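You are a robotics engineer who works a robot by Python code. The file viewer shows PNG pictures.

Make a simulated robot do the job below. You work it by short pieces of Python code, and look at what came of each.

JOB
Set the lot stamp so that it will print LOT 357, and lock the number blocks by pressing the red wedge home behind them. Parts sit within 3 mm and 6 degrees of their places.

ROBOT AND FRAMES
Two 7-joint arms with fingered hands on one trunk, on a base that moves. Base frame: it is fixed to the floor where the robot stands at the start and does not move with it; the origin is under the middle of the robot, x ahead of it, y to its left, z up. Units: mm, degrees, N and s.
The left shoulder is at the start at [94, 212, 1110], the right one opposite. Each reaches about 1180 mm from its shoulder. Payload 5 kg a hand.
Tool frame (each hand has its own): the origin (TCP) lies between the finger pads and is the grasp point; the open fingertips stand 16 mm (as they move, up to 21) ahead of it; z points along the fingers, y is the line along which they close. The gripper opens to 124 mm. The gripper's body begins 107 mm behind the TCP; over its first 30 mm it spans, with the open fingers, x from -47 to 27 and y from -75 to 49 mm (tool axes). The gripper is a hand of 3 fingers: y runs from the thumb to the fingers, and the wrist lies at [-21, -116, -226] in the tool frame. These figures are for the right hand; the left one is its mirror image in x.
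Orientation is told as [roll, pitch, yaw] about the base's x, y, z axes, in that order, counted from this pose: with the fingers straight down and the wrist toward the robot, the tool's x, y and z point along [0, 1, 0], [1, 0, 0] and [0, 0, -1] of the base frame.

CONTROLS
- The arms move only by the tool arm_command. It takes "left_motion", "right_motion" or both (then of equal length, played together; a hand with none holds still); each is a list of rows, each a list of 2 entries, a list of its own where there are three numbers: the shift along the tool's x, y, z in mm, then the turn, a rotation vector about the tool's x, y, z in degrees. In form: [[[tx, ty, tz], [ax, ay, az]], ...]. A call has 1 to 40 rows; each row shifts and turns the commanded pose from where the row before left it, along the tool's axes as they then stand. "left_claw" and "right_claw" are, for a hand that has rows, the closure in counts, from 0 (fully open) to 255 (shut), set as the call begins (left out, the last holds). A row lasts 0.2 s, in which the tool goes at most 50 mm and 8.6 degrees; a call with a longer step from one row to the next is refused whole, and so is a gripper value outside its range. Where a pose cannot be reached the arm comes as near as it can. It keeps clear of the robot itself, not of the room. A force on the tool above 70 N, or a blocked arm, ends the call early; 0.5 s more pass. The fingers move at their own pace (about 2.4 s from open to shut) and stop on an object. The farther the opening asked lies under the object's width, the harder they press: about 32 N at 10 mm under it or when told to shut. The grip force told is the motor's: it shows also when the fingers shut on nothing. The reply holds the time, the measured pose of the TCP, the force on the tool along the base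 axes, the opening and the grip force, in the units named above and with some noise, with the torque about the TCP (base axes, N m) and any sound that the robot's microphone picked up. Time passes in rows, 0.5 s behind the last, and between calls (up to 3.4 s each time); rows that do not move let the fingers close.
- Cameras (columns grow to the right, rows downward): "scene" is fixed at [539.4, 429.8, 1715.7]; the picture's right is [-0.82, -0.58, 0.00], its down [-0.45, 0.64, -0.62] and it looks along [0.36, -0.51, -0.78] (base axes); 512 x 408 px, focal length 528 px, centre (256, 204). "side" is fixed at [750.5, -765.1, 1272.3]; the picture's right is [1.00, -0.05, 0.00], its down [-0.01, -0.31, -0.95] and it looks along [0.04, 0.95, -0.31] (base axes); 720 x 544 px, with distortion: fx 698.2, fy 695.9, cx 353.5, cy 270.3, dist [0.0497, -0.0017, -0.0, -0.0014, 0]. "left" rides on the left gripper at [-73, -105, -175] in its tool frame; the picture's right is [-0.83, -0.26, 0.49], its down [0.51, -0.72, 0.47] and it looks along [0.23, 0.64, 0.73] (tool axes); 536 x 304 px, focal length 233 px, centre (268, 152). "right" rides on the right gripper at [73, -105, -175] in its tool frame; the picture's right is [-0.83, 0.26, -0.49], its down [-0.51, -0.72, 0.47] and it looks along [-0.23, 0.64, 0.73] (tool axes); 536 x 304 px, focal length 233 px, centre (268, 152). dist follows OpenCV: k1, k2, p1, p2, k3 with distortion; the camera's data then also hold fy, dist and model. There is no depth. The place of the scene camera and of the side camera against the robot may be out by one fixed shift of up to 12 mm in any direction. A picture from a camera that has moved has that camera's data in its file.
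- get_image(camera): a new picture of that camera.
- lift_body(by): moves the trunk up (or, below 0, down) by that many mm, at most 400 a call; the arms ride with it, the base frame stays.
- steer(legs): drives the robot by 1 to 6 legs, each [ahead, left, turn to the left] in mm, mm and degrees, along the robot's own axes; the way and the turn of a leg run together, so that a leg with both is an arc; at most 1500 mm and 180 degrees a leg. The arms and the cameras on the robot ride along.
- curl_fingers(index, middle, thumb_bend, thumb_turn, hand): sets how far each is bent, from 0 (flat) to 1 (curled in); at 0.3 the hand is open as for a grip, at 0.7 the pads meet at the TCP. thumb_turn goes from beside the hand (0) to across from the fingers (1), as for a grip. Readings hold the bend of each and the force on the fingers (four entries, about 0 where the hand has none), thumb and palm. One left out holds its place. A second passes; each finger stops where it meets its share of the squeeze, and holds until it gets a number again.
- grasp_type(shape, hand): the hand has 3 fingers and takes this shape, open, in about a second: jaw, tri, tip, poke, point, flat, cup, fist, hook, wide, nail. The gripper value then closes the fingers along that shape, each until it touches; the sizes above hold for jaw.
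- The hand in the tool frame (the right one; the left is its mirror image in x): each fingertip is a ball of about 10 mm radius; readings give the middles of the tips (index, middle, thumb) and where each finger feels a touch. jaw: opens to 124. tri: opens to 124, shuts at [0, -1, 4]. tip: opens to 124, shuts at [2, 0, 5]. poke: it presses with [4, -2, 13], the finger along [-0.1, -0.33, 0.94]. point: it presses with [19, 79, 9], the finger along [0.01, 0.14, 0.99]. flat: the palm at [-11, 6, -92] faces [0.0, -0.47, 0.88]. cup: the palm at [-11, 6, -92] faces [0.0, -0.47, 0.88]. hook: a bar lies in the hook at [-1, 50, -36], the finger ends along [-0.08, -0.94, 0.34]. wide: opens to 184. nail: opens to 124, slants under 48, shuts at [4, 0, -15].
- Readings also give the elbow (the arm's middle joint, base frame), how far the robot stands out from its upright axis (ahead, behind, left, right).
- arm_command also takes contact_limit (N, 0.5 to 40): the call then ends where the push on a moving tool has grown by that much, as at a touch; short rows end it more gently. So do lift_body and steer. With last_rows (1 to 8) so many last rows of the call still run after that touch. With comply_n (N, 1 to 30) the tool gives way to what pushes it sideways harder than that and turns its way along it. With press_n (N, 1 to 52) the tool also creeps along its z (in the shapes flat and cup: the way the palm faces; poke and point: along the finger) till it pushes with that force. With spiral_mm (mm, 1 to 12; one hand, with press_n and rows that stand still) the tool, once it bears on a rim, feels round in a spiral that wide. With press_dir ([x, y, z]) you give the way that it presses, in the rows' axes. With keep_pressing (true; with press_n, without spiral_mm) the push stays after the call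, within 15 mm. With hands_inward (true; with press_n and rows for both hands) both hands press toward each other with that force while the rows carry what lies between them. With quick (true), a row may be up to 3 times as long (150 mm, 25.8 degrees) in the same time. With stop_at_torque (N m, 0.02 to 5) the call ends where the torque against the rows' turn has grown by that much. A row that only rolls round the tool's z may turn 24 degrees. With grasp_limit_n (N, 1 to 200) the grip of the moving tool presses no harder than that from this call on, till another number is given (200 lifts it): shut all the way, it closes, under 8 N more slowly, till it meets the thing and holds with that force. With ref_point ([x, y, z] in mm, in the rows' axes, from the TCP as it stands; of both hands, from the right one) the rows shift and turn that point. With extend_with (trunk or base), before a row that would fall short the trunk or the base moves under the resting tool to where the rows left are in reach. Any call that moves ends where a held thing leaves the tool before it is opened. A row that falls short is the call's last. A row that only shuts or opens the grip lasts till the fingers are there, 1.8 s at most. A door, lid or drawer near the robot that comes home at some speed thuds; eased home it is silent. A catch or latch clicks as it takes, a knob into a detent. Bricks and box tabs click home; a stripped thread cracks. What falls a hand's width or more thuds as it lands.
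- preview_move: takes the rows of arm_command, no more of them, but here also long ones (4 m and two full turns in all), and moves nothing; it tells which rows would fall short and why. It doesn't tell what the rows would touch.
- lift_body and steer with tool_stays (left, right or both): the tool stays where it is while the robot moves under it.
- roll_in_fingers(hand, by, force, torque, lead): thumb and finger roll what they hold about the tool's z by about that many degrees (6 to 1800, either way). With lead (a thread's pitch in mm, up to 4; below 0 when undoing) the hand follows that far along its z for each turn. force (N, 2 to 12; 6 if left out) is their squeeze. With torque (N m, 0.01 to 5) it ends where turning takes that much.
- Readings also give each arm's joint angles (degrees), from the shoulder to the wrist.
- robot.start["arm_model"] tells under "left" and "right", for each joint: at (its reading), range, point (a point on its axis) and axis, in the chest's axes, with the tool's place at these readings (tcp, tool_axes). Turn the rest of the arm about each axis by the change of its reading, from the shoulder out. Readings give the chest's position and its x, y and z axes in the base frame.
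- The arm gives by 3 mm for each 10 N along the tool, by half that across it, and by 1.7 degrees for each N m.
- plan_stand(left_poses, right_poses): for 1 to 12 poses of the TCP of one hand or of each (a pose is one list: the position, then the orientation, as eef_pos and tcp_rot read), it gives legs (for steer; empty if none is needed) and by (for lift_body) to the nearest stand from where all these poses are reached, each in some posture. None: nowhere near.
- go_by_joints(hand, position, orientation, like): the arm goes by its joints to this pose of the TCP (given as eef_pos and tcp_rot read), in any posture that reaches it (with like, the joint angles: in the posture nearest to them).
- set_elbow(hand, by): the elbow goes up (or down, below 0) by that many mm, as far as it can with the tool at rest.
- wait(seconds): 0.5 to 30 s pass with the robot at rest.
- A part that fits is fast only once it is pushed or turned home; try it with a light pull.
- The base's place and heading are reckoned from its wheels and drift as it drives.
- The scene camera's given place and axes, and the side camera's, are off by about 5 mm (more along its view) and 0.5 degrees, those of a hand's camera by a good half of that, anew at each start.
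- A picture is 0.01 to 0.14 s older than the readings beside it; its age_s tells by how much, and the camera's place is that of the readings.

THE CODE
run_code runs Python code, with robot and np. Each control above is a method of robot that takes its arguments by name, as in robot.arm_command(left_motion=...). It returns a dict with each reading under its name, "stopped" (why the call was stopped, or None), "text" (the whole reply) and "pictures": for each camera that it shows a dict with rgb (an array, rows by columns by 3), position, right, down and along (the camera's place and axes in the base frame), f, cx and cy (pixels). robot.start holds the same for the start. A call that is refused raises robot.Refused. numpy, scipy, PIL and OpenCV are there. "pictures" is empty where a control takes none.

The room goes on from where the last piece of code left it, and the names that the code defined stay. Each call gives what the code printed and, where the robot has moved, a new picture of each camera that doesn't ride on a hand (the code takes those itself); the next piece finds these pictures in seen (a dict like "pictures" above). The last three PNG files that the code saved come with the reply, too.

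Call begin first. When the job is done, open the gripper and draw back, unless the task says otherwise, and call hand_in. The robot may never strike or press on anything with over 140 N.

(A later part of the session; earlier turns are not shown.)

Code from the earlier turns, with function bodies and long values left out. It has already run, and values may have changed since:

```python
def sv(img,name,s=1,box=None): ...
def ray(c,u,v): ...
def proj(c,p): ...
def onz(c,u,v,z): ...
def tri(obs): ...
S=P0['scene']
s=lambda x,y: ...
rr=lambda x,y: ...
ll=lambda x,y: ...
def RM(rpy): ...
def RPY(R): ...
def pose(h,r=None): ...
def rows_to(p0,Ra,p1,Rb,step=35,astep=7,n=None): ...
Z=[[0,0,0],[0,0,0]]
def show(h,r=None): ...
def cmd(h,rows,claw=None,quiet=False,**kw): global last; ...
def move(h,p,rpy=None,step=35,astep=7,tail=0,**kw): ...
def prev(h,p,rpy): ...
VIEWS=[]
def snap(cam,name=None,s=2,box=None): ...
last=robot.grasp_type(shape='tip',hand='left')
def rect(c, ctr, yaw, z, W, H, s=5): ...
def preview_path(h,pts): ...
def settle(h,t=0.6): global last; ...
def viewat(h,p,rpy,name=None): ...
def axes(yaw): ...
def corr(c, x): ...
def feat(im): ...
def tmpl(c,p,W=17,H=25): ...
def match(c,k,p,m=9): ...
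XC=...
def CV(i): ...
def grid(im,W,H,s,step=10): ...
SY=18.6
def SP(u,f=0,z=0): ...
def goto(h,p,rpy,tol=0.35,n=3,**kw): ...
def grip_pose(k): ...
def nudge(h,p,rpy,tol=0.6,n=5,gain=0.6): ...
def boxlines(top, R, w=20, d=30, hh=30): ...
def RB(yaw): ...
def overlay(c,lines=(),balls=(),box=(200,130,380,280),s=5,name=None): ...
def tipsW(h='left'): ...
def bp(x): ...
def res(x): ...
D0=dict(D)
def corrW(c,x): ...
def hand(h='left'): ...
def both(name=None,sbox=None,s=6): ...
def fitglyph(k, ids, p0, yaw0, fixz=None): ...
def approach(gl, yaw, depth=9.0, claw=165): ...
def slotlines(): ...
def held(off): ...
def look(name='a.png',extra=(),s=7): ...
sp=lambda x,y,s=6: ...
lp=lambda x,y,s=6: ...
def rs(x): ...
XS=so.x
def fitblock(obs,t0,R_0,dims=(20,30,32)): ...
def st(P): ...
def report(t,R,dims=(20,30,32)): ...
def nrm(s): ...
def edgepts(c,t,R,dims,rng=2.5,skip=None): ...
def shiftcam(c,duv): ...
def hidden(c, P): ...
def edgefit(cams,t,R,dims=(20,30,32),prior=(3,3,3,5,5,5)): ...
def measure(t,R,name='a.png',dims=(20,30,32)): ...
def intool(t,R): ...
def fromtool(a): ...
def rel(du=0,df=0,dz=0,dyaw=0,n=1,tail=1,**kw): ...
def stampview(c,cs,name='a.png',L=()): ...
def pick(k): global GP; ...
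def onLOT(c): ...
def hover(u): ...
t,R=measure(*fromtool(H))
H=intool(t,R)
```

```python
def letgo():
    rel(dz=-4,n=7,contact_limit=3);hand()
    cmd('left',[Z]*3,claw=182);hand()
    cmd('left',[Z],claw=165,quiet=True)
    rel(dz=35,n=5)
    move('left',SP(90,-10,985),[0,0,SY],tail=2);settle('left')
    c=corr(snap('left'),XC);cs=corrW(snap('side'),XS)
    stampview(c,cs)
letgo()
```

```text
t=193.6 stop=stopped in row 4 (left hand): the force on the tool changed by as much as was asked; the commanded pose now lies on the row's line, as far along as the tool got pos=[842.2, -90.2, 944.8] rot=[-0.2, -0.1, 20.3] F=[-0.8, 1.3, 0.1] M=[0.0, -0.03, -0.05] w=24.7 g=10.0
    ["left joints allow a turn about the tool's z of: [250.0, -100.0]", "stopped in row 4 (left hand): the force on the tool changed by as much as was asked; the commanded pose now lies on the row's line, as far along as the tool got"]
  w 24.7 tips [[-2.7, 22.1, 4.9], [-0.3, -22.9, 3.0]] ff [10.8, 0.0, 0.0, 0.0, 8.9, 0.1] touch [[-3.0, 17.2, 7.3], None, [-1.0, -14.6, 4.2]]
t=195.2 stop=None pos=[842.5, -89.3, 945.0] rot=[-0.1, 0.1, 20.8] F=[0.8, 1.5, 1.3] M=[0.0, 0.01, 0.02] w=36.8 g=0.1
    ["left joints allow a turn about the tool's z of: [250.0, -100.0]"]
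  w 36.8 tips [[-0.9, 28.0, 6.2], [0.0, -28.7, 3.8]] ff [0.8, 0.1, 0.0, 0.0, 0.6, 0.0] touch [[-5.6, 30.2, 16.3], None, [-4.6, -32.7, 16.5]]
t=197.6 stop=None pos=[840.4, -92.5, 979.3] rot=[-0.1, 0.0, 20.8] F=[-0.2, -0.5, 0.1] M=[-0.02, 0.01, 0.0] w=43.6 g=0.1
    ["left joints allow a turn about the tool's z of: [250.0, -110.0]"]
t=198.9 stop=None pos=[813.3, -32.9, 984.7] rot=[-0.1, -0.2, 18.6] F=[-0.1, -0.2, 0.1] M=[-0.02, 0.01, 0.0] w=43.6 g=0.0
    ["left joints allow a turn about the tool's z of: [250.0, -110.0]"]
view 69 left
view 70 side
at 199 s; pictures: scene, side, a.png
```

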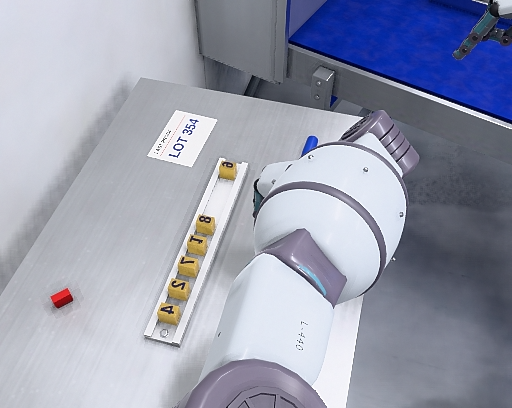

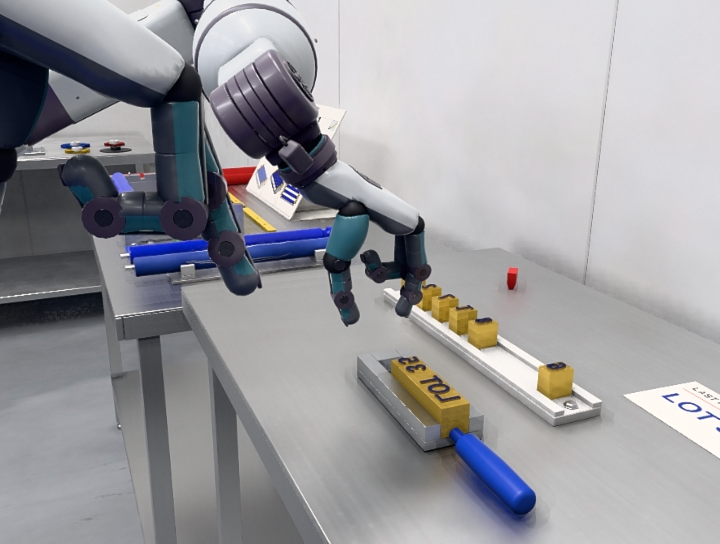

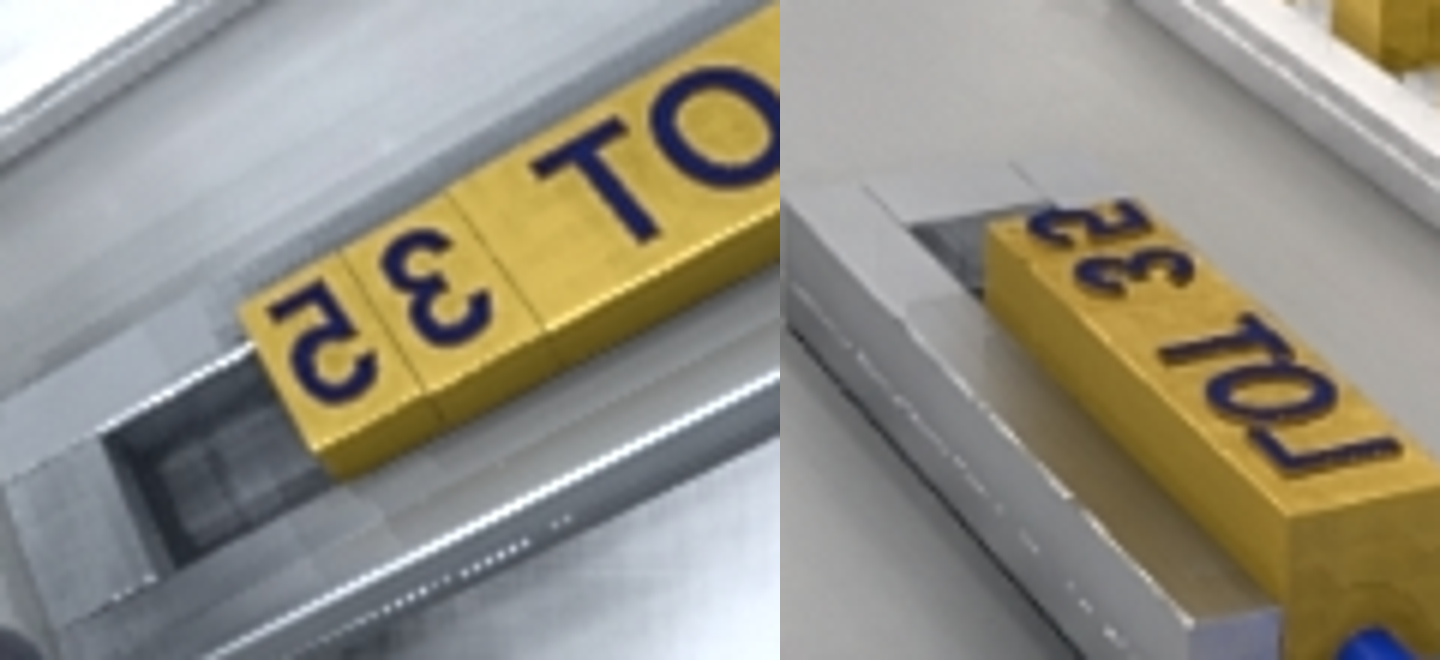

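```python
NIN=2
pick('7')
```

```text
err(tool) [-1.1  1.5  0.6] [0.0, 0.2, 19.6] [0.3, -0.4, -0.7] 1
t=205.9 stop=None pos=[919.3, 107.9, 940.8] rot=[0.1, 0.0, 19.8] F=[0.1, -0.3, 0.3] M=[0.03, 0.02, 0.02] w=44.0 g=0.1
    ["left joints allow a turn about the tool's z of: [230.0, -120.0]"]
err(tool) [-0.6  0.3 -1. ] [0.1, 0.0, 19.8] [0.3, -0.1, -0.2] 3
view 71 left
view 72 side
t=211.2 stop=None pos=[918.8, 106.4, 939.3] rot=[0.1, 0.0, 19.8] F=[-1.2, 0.3, -0.1] M=[0.01, 0.0, 0.0] w=26.9 g=9.6
    ["left joints allow a turn about the tool's z of: [230.0, -120.0]"]
  w 26.9 tips [[-1.6, 21.6, 4.9], [-0.1, -23.7, 2.5]] ff [8.0, 0.0, 0.0, 0.1, 8.8, 0.0] touch [[-2.2, 14.9, 5.1], None, [0.7, -16.8, 3.7]]
view 73 left
view 74 side
t=212.5 stop=None pos=[919.3, 107.2, 950.8] rot=[0.1, 0.0, 19.8] F=[0.4, -0.8, -1.1] M=[0.01, -0.01, -0.01] w=26.8 g=9.6
    ["left joints allow a turn about the tool's z of: [230.0, -120.0]"]
  w 26.8 tips [[-1.6, 21.6, 4.9], [-0.1, -23.7, 2.5]] ff [8.4, 0.0, 0.0, 0.0, 8.5, 0.0] touch [[-2.3, 13.9, 4.9], None, [-0.4, -15.9, 2.3]]
view 75 left
view 76 side
at 213 s; pictures: scene, side, a.png
```

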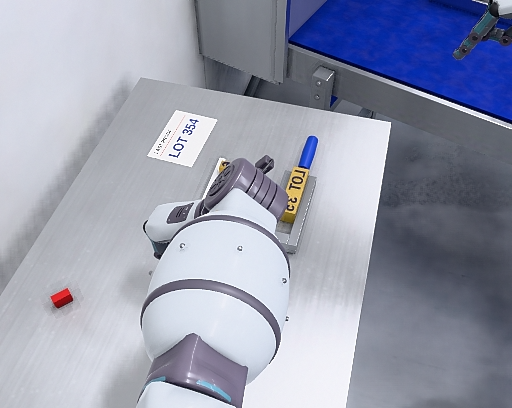

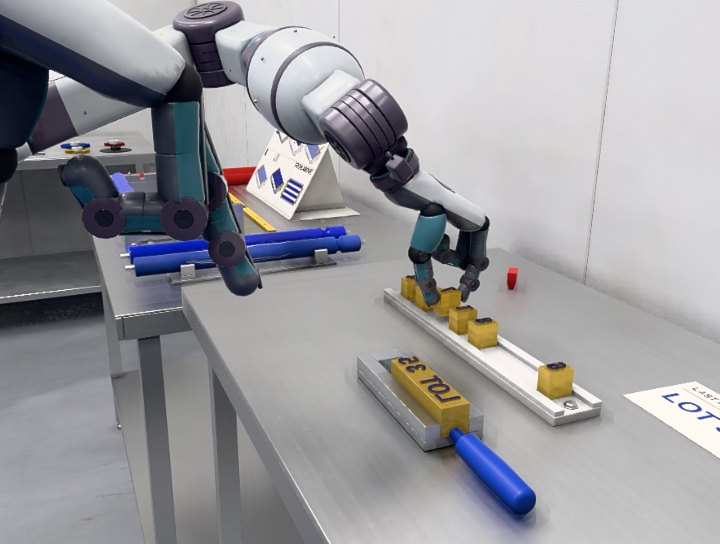

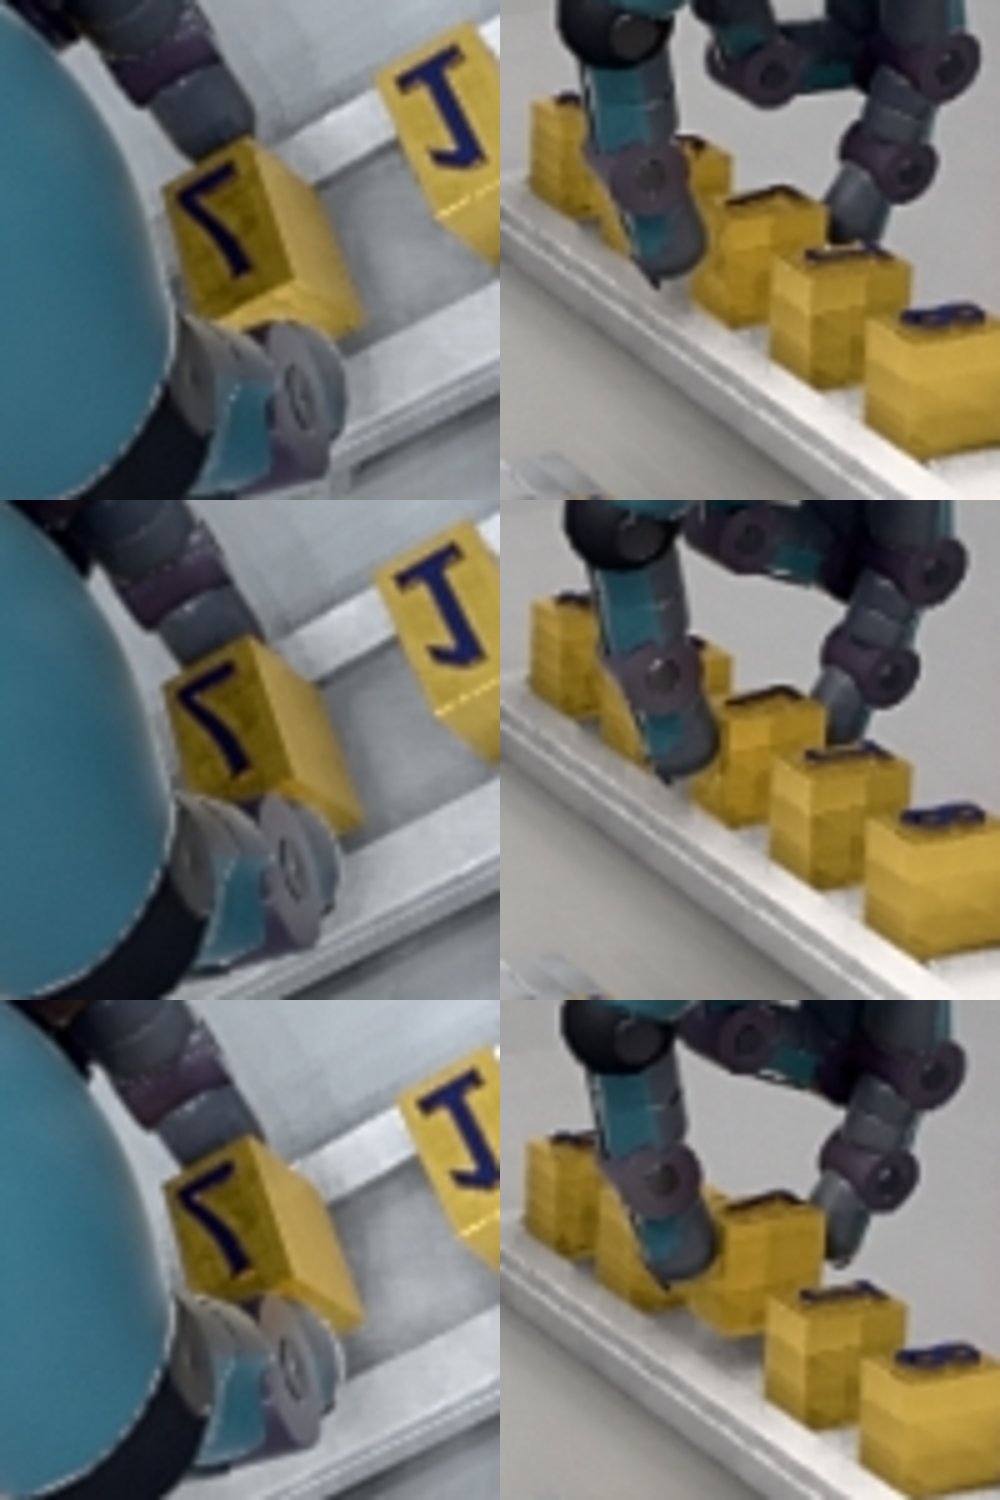

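```python
hover(60.5)
t,R=measure(*held([-1.5,0.3,-5.0]));H=intool(t,R)
```

```text
t=217.1 stop=None pos=[832.0, -63.5, 990.6] rot=[0.0, -0.2, 19.3] F=[1.1, 0.1, -0.7] M=[0.0, -0.02, 0.04] w=26.5 g=10.1
    ["left joints allow a turn about the tool's z of: [250.0, -110.0]"]
  w 26.5 tips [[-1.6, 21.6, 4.9], [-0.1, -23.7, 2.5]] ff [8.3, 0.0, 0.0, 0.0, 8.5, 0.0] touch [[-1.6, 14.7, 4.8], None, [-0.1, -16.0, 3.1]]
t=218.8 stop=None pos=[830.6, -59.0, 963.3] rot=[0.0, -0.1, 19.3] F=[-0.6, 0.1, -1.1] M=[0.04, -0.01, -0.02] w=26.5 g=9.6
    ["left joints allow a turn about the tool's z of: [250.0, -110.0]"]
  w 26.5 tips [[-1.6, 21.6, 4.9], [-0.1, -23.7, 2.5]] ff [8.3, 0.0, 0.0, 0.0, 8.5, 0.0] touch [[-2.3, 13.7, 5.6], None, [0.0, -16.3, 3.6]]
view 77 left
view 78 side
shift [-1.5  1.5  0.3 -0.1]
124 pts, median res 0.24
top [ 61.1  -2.1 967.5] bottom [ 61.8  -0.6 935.6] rot vs slot (about along, across, up) [ 2.7  1.3 -0.7]
top in tool [-3.2 -1.1 -4.2] tcp [ 64.3  -1.1 963.3]
at 219 s; pictures: scene, side, a.png
```

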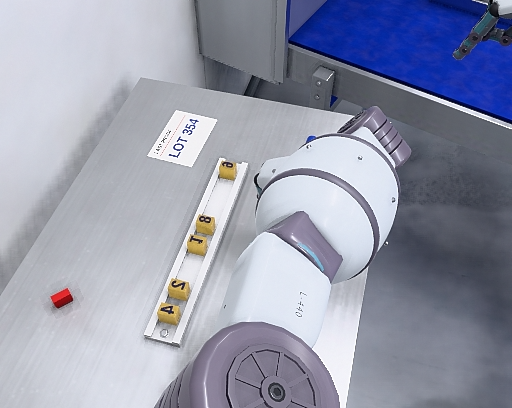

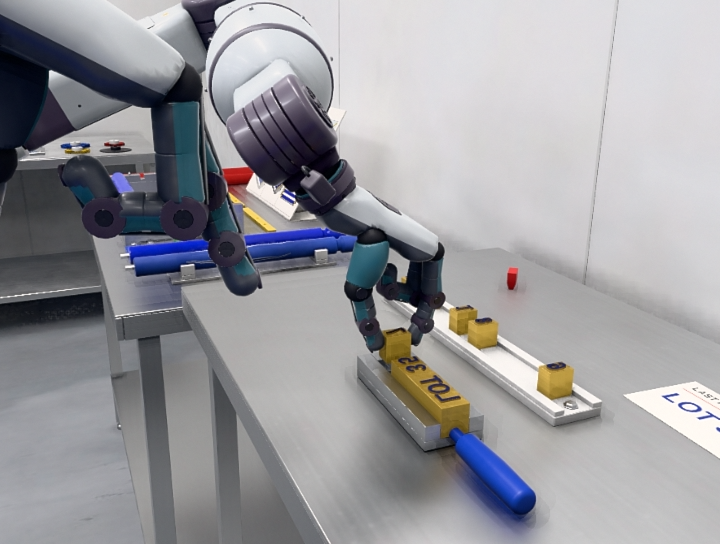

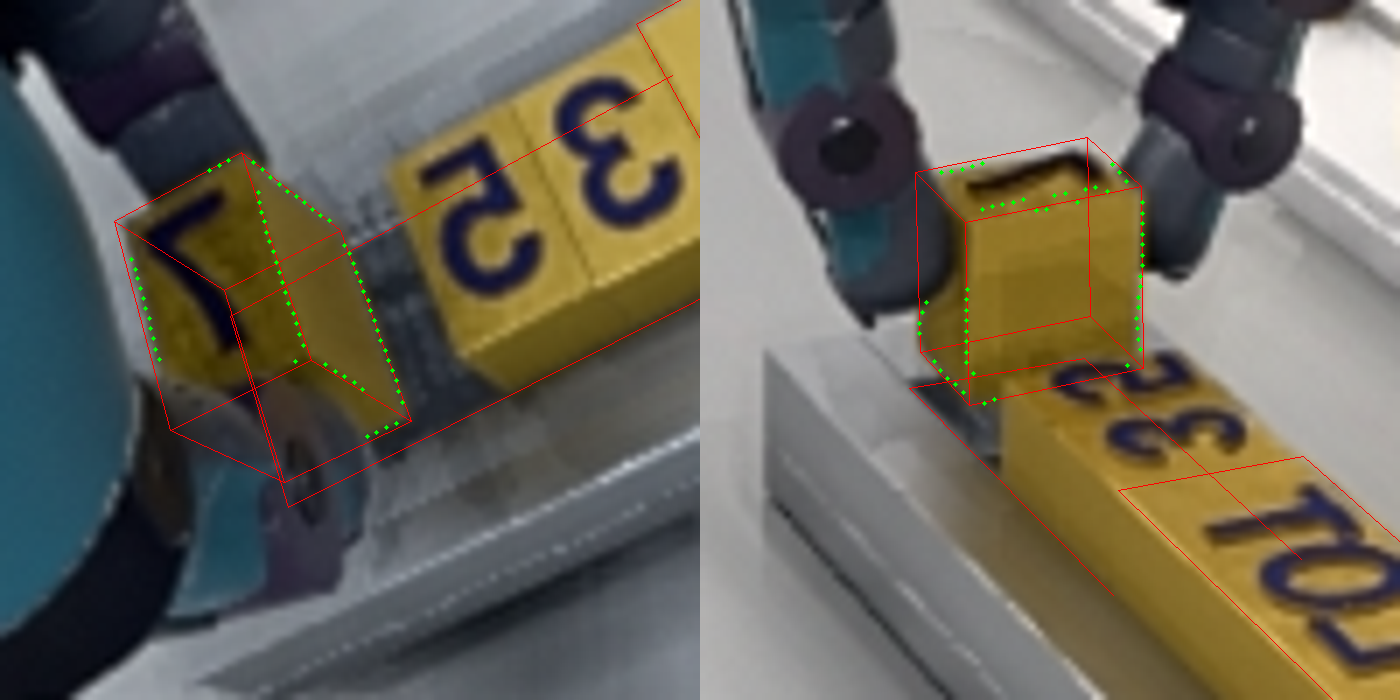

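```python
rel(du=-4,df=1.0,dz=-5.5,dyaw=0.6,n=4);hand()
t,R=measure(*fromtool(H));H=intool(t,R)
```

```text
t=220.0 stop=None pos=[834.5, -65.5, 957.6] rot=[0.0, -0.1, 19.7] F=[0.6, 0.6, -1.2] M=[0.0, 0.01, 0.0] w=26.5 g=10.1
    ["left joints allow a turn about the tool's z of: [250.0, -110.0]"]
  w 26.5 tips [[-1.6, 21.6, 4.9], [-0.1, -23.7, 2.5]] ff [8.4, 0.0, 0.1, 0.0, 8.4, 0.1] touch [[-2.0, 14.5, 4.8], None, [-0.5, -16.3, 2.5]]
view 79 left
view 80 side
shift [-1.1  0.4  0.3  0. ]
106 pts, median res 0.3
top [ 53.7  -3.  964. ] bottom [ 48.7  -2.8 932.4] rot vs slot (about along, across, up) [ 0.2 -8.9  1.1]
top in tool [-3.1 -3.6 -6.4] tcp [ 56.9   0.6 957.6]
at 220 s; pictures: scene, side, a.png
```

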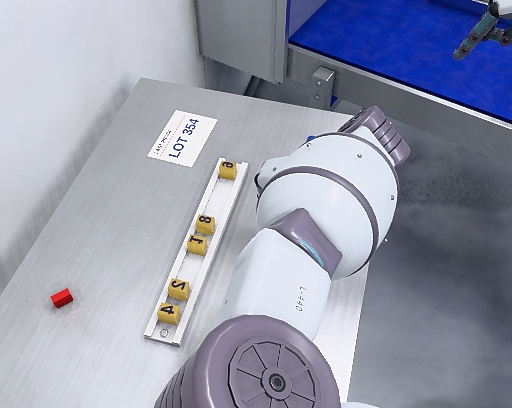

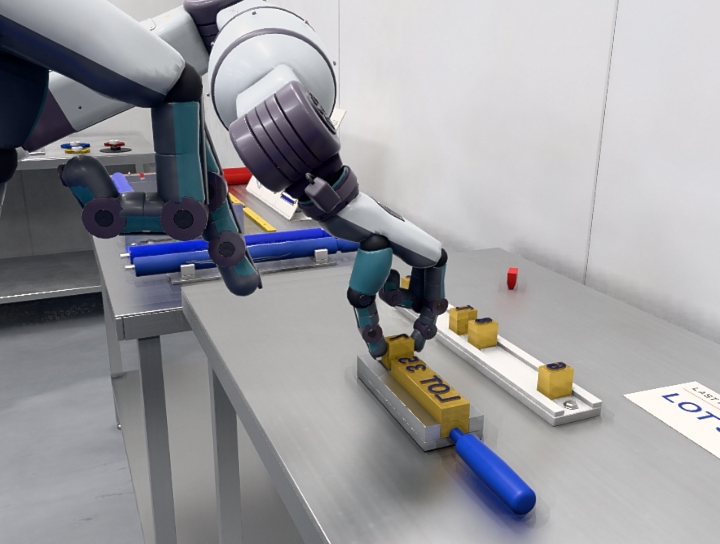

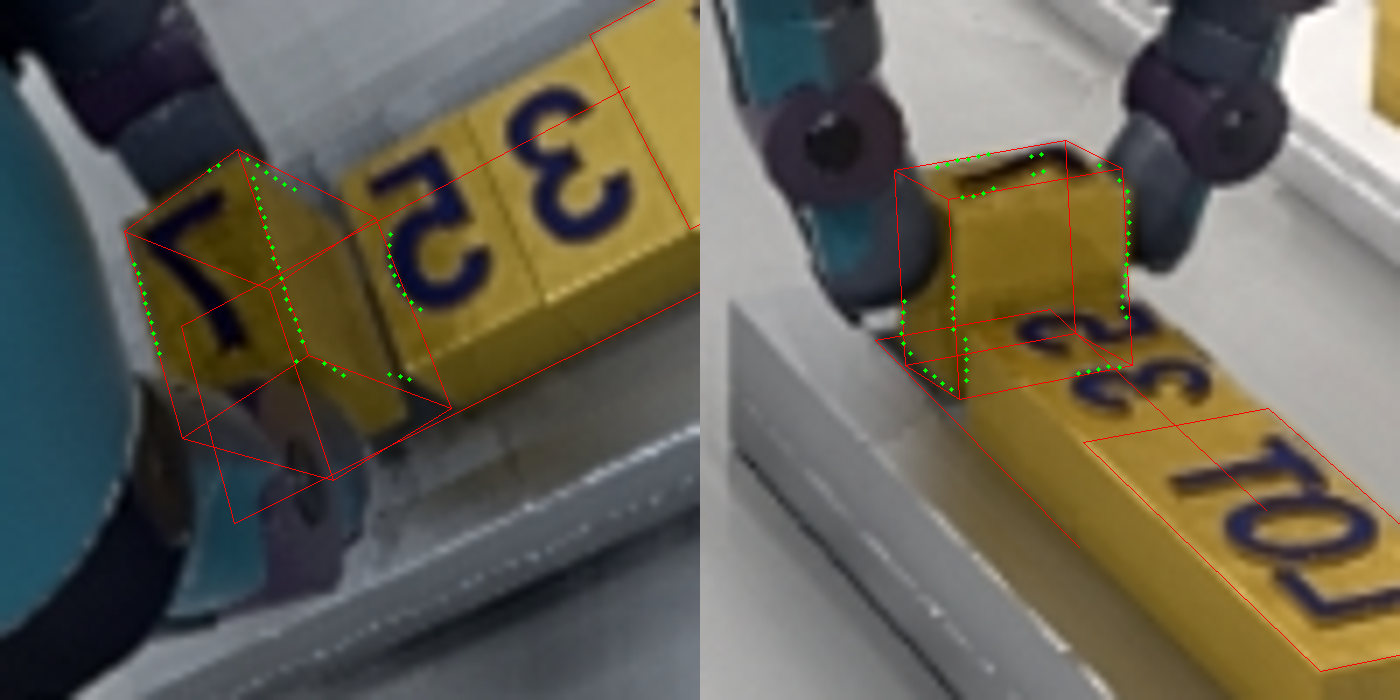

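```python
rel(du=1.0,dz=-9,n=12,contact_limit=3);hand();print(st(pose('left')[0]))
c,cs=look(s=6)
```

```text
t=222.8 stop=None pos=[833.3, -63.4, 947.1] rot=[-0.1, -0.1, 19.7] F=[-0.6, 0.7, -0.3] M=[0.02, 0.03, 0.03] w=26.6 g=10.4
    ["left joints allow a turn about the tool's z of: [250.0, -110.0]"]
  w 26.6 tips [[-1.6, 21.6, 4.9], [-0.1, -23.7, 2.5]] ff [8.0, 0.1, 0.0, 0.0, 8.9, 0.1] touch [[-2.1, 14.0, 4.7], None, [0.6, -16.3, 2.6]]
[ 59.2   0.1 947.1]
view 81 left
view 82 side
at 223 s; pictures: scene, side, a.png
```

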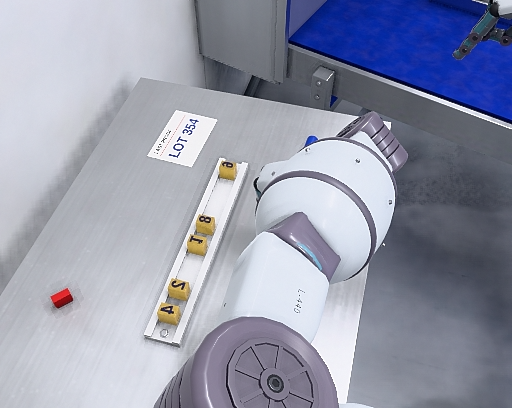

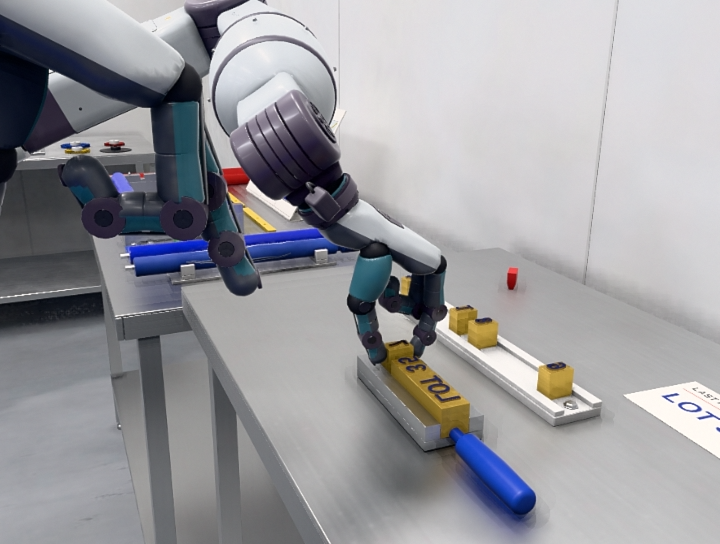

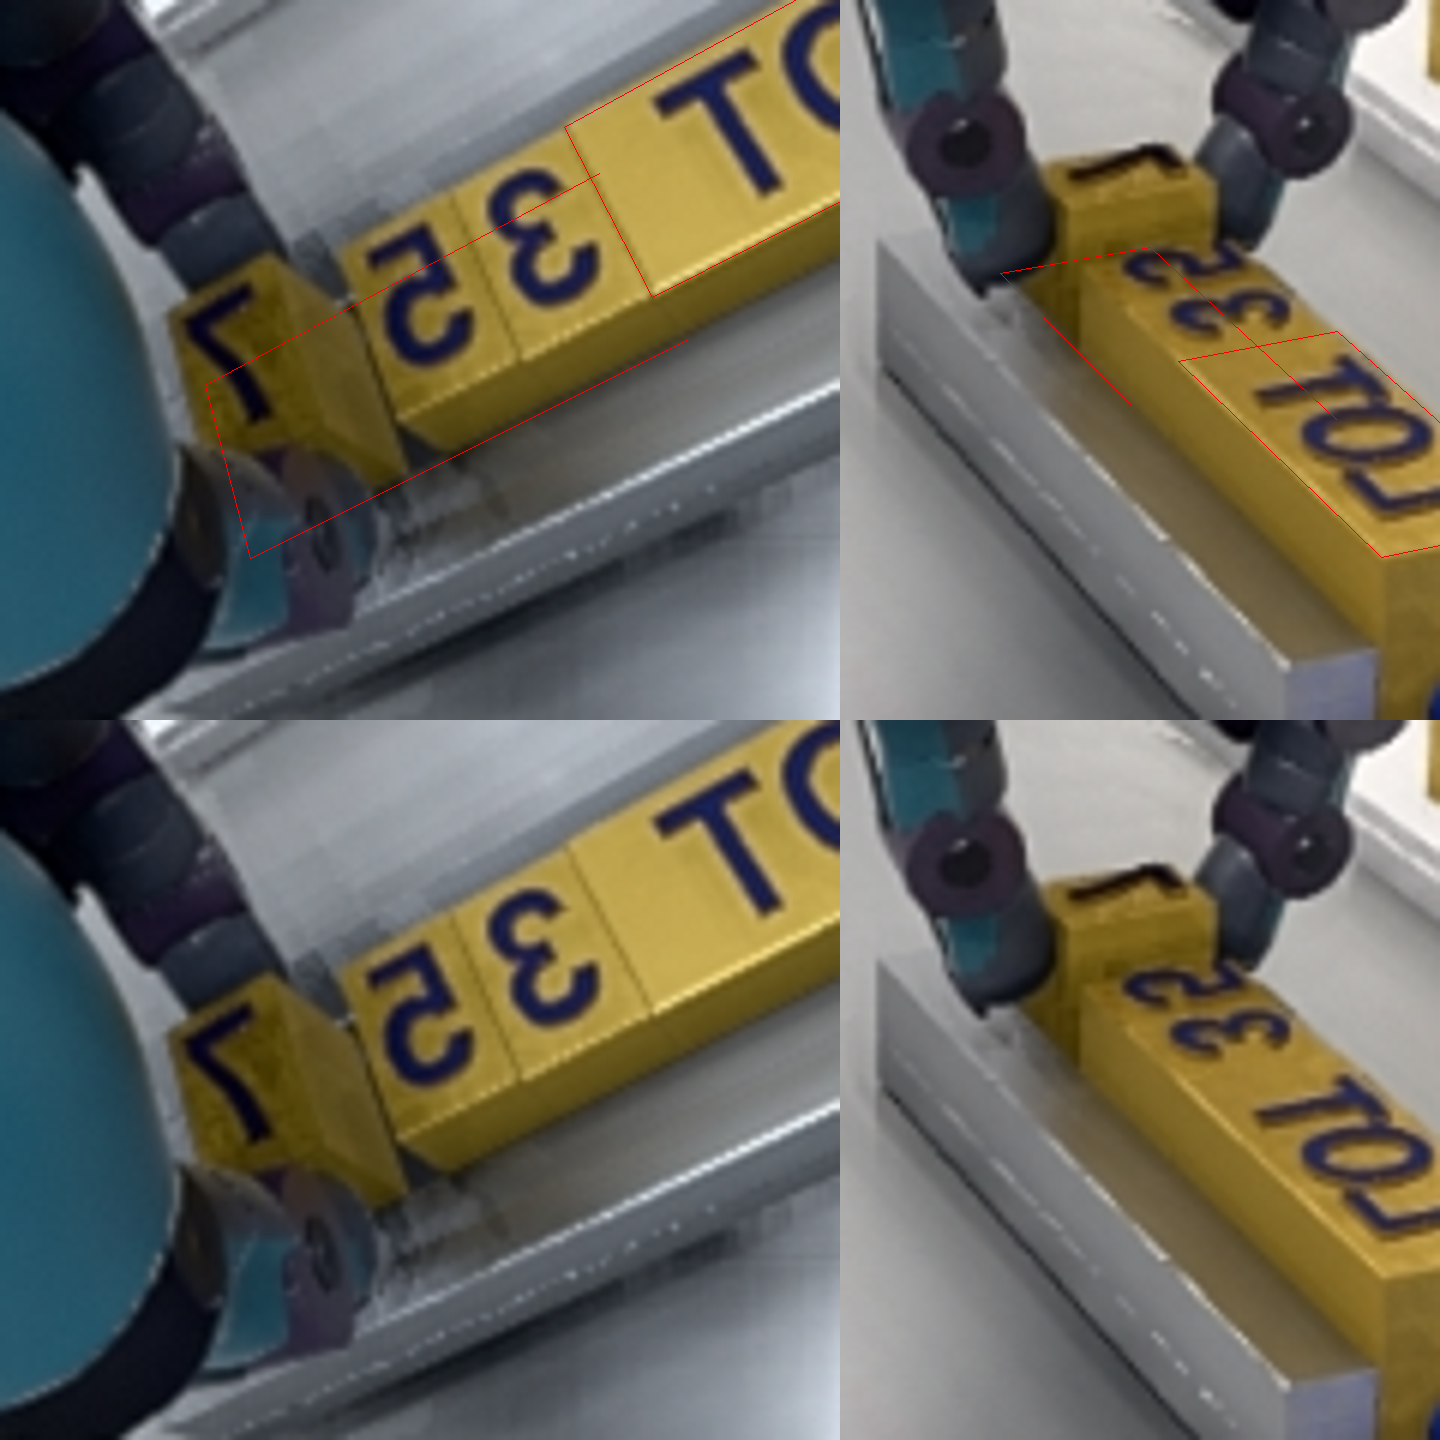

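```python
rel(dz=-1.2,n=2,contact_limit=3);hand()
rel(du=-13,n=15,contact_limit=2.5);hand()
q=st(pose('left')[0]);print(q)
c,cs=look('b.png',s=5)
if 48.5<q[0]<54: letgo()
```

```text
t=223.6 stop=None pos=[834.6, -63.5, 946.5] rot=[-0.1, -0.1, 19.7] F=[-0.4, -0.2, -0.7] M=[0.03, 0.03, 0.01] w=25.3 g=10.0
    ["left joints allow a turn about the tool's z of: [250.0, -110.0]"]
  w 25.3 tips [[-3.1, 21.3, 4.9], [-0.6, -24.0, 2.8]] ff [8.1, 0.0, 0.0, 0.0, 8.5, 0.0] touch [[-2.1, 14.0, 5.4], None, [-0.7, -16.1, 3.8]]
t=226.5 stop=stopped in row 12 (left hand): the force on the tool changed by as much as was asked; the commanded pose now lies on the row's line, as far along as the tool got pos=[837.0, -71.2, 946.2] rot=[-0.1, -0.1, 19.7] F=[-0.7, 1.0, -2.9] M=[0.01, 0.0, 0.01] w=24.8 g=10.3
    ["left joints allow a turn about the tool's z of: [250.0, -110.0]", "stopped in row 12 (left hand): the force on the tool changed by as much as was asked; the commanded pose now lies on the row's line, as far along as the tool got"]
  w 24.8 tips [[-2.7, 22.4, 5.3], [0.0, -23.4, 2.7]] ff [8.2, 0.1, 0.0, 0.0, 8.4, 0.0] touch [[-1.4, 14.9, 5.2], None, [-0.2, -14.4, 4.3]]
[ 50.7   1.1 946.2]
view 83 left
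view 84 side
t=228.1 stop=stopped in row 6 (left hand): the force on the tool changed by as much as was asked; the commanded pose now lies on the row's line, as far along as the tool got pos=[836.4, -69.4, 945.9] rot=[-0.1, -0.2, 19.6] F=[0.0, 0.5, 0.6] M=[0.0, -0.04, -0.05] w=25.0 g=10.2
    ["left joints allow a turn about the tool's z of: [250.0, -110.0]", "stopped in row 6 (left hand): the force on the tool changed by as much as was asked; the commanded pose now lies on the row's line, as far along as the tool got"]
  w 25.0 tips [[-1.6, 20.9, 5.6], [-1.4, -23.6, 2.8]] ff [9.3, 0.0, 0.0, 0.0, 8.1, 0.0] touch [[-2.0, 14.8, 6.2], None, [-0.8, -15.7, 4.0]]
t=229.7 stop=None pos=[836.4, -69.4, 946.0] rot=[-0.1, -0.1, 19.8] F=[1.4, -0.2, -0.2] M=[0.02, -0.04, 0.05] w=33.6 g=0.2
    ["left joints allow a turn about the tool's z of: [250.0, -110.0]"]
  w 33.6 tips [[-0.8, 25.9, 5.2], [-1.4, -28.2, 4.1]] ff [0.3, 0.0, 0.0, 0.0, 0.0, 0.0] touch [[-4.7, 29.5, 17.2], None, None]
t=232.0 stop=None pos=[836.3, -70.0, 978.6] rot=[-0.1, -0.1, 19.8] F=[-0.5, 0.3, -0.9] M=[0.02, 0.0, -0.01] w=43.1 g=0.1
    ["left joints allow a turn about the tool's z of: [250.0, -110.0]"]
t=233.3 stop=None pos=[812.3, -35.9, 985.8] rot=[-0.3, 0.2, 18.8] F=[0.0, -1.3, -0.8] M=[-0.02, 0.05, -0.01] w=43.1 g=0.0
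    ["left joints allow a turn about the tool's z of: [250.0, -110.0]"]
view 85 left
view 86 side
at 234 s; pictures: scene, side, b.png, a.png
```

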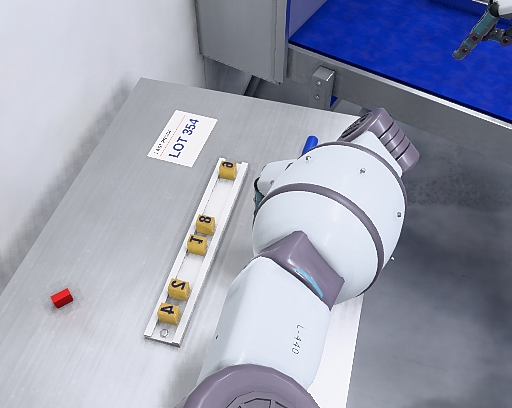

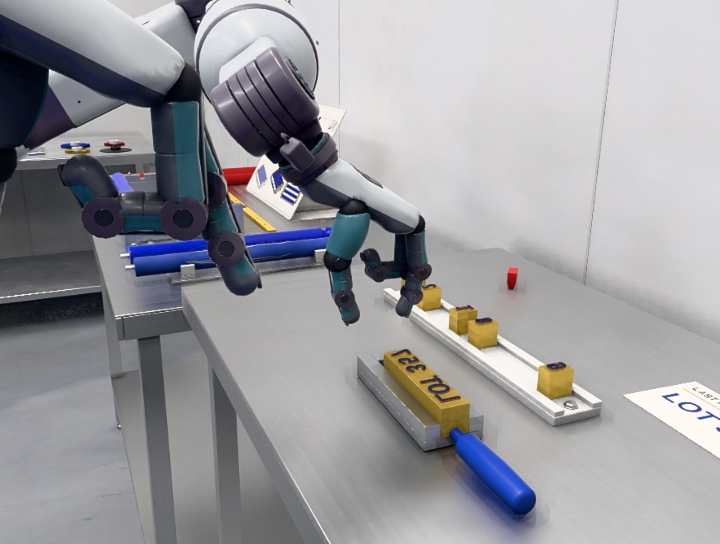

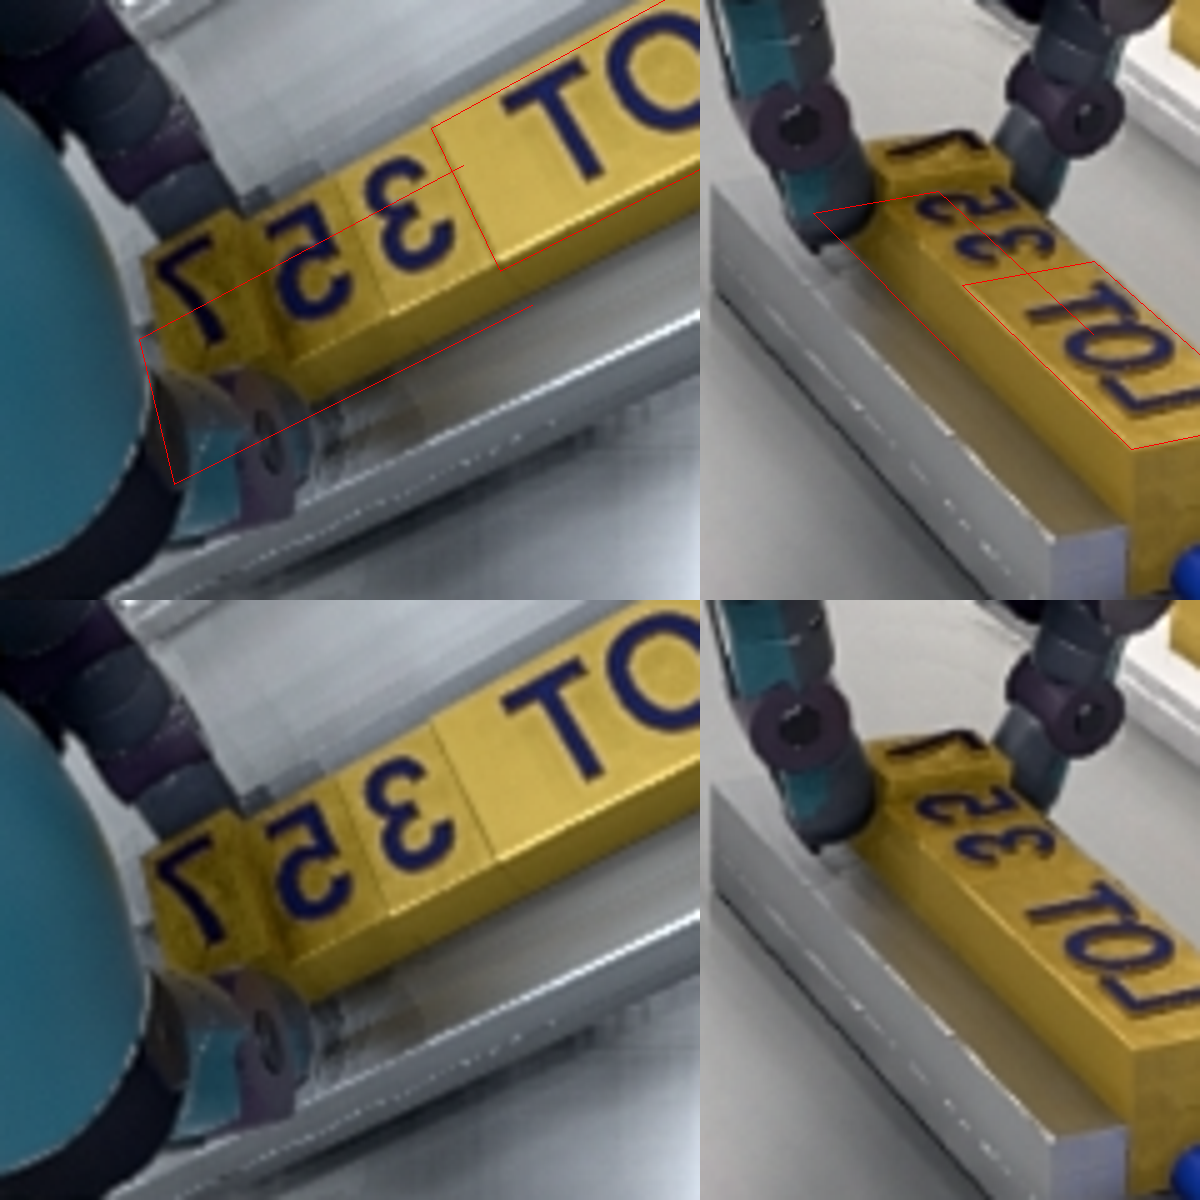

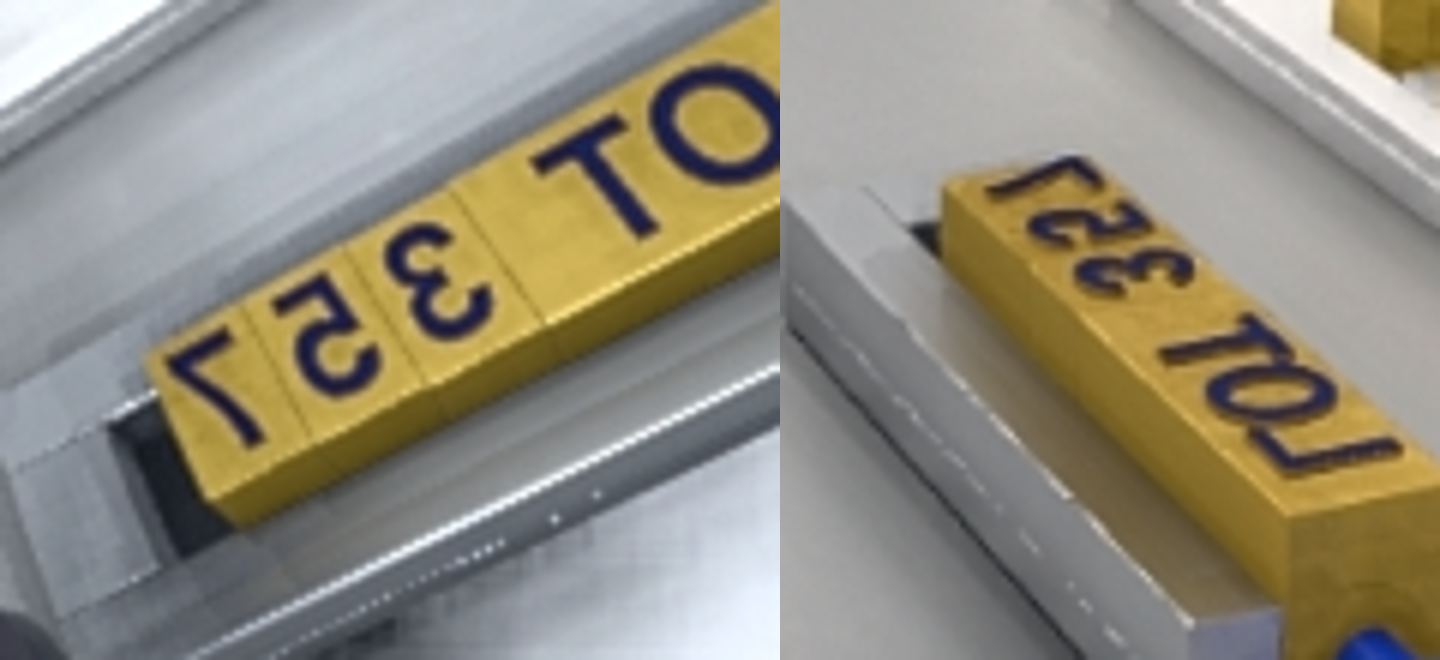

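```python
NIN=3
TZ=899.8
a=onz(CV(1),1150/2.5,0,TZ);b=onz(CV(1),640/2.5,330/2.5,TZ);print(a,b)
wn=np.cross(a-b,[0,0,1]);wn/=np.linalg.norm(wn);wn*=np.sign(wn[0]);print(wn)
w0=np.array([1053,271,929.]);print('wall distance',(a-w0)@wn)
WI=[1]
move('left',[900,150,1010],[0,0,18],quiet=True)
for yw,off in ((-35,(-45,25,50)),(15,(-45,15,45)),(65,(-45,15,45))):
    Rt=RM([0,0,yw]);p=w0-Rt@np.array(off)
    print(yw,p,[round((a-(p+Rt@np.array(o)))@wn) for o in ([37,80,-60],[-73,-105,-175],[21,-116,-226])])
    viewat('left',p,[0,0,yw]);WI.append(len(VIEWS)-1)
    print(last['left_joint angles'],last['left_elbow'])
def wtile(c,P,s=12,h=24,L=()):
    u,v=proj(c,P)[0].astype(int);return overlay(c,L,box=(u-h,v-h,u+h,v+h),s=s)
cs=corrW(snap('side'),XS)
sv(np.vstack([np.hstack([wtile(CV(i),w0-[0,0,12]) for i in WI[:3]]),np.hstack([wtile(CV(WI[3]),w0-[0,0,12]),wtile(corrW(D0,XS),w0-[0,0,12]),wtile(S,w0-[0,0,12])])]),'a.png',0.85)
```

```text
[1239.6   92.6  899.8] [1128.5  405.1  899.8]
[ 0.9  0.3 -0. ]
wall distance 116.04235618883284
-35 [1058.3  322.2  979. ] [17, 214, 144]
t=238.8 stop=None pos=[1060.2, 326.2, 980.0] rot=[-0.2, -0.2, -35.3] F=[-0.9, -0.4, 0.2] M=[0.02, -0.01, 0.0] w=43.0 g=0.1
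view 87 left
[134.7, 46.3, -95.3, 67.0, 106.1, -58.5, -17.2] [553.3, 533.0, 1166.9]
15 [1026.9  310.6  974. ] [45, 238, 241]
t=241.6 stop=None pos=[1026.5, 307.4, 972.7] rot=[0.5, 0.1, 15.2] F=[-0.2, -0.7, 0.1] M=[0.01, -0.01, 0.02] w=43.0 g=0.0
view 88 left
[145.1, 46.6, -110.2, 86.5, 72.2, -65.1, 60.4] [537.2, 535.3, 1220.4]
65 [1005.9  276.4  974. ] [129, 180, 255]
t=244.5 stop=None pos=[1006.7, 277.5, 974.3] rot=[0.0, 0.0, 64.9] F=[-1.0, 0.8, 0.7] M=[0.04, 0.01, 0.0] w=43.0 g=0.1
view 89 left
[146.3, 34.4, -113.1, 81.8, 73.8, -94.3, 108.6] [591.9, 452.7, 1247.1]
view 90 side
at 245 s; pictures: scene, side, a.png
```

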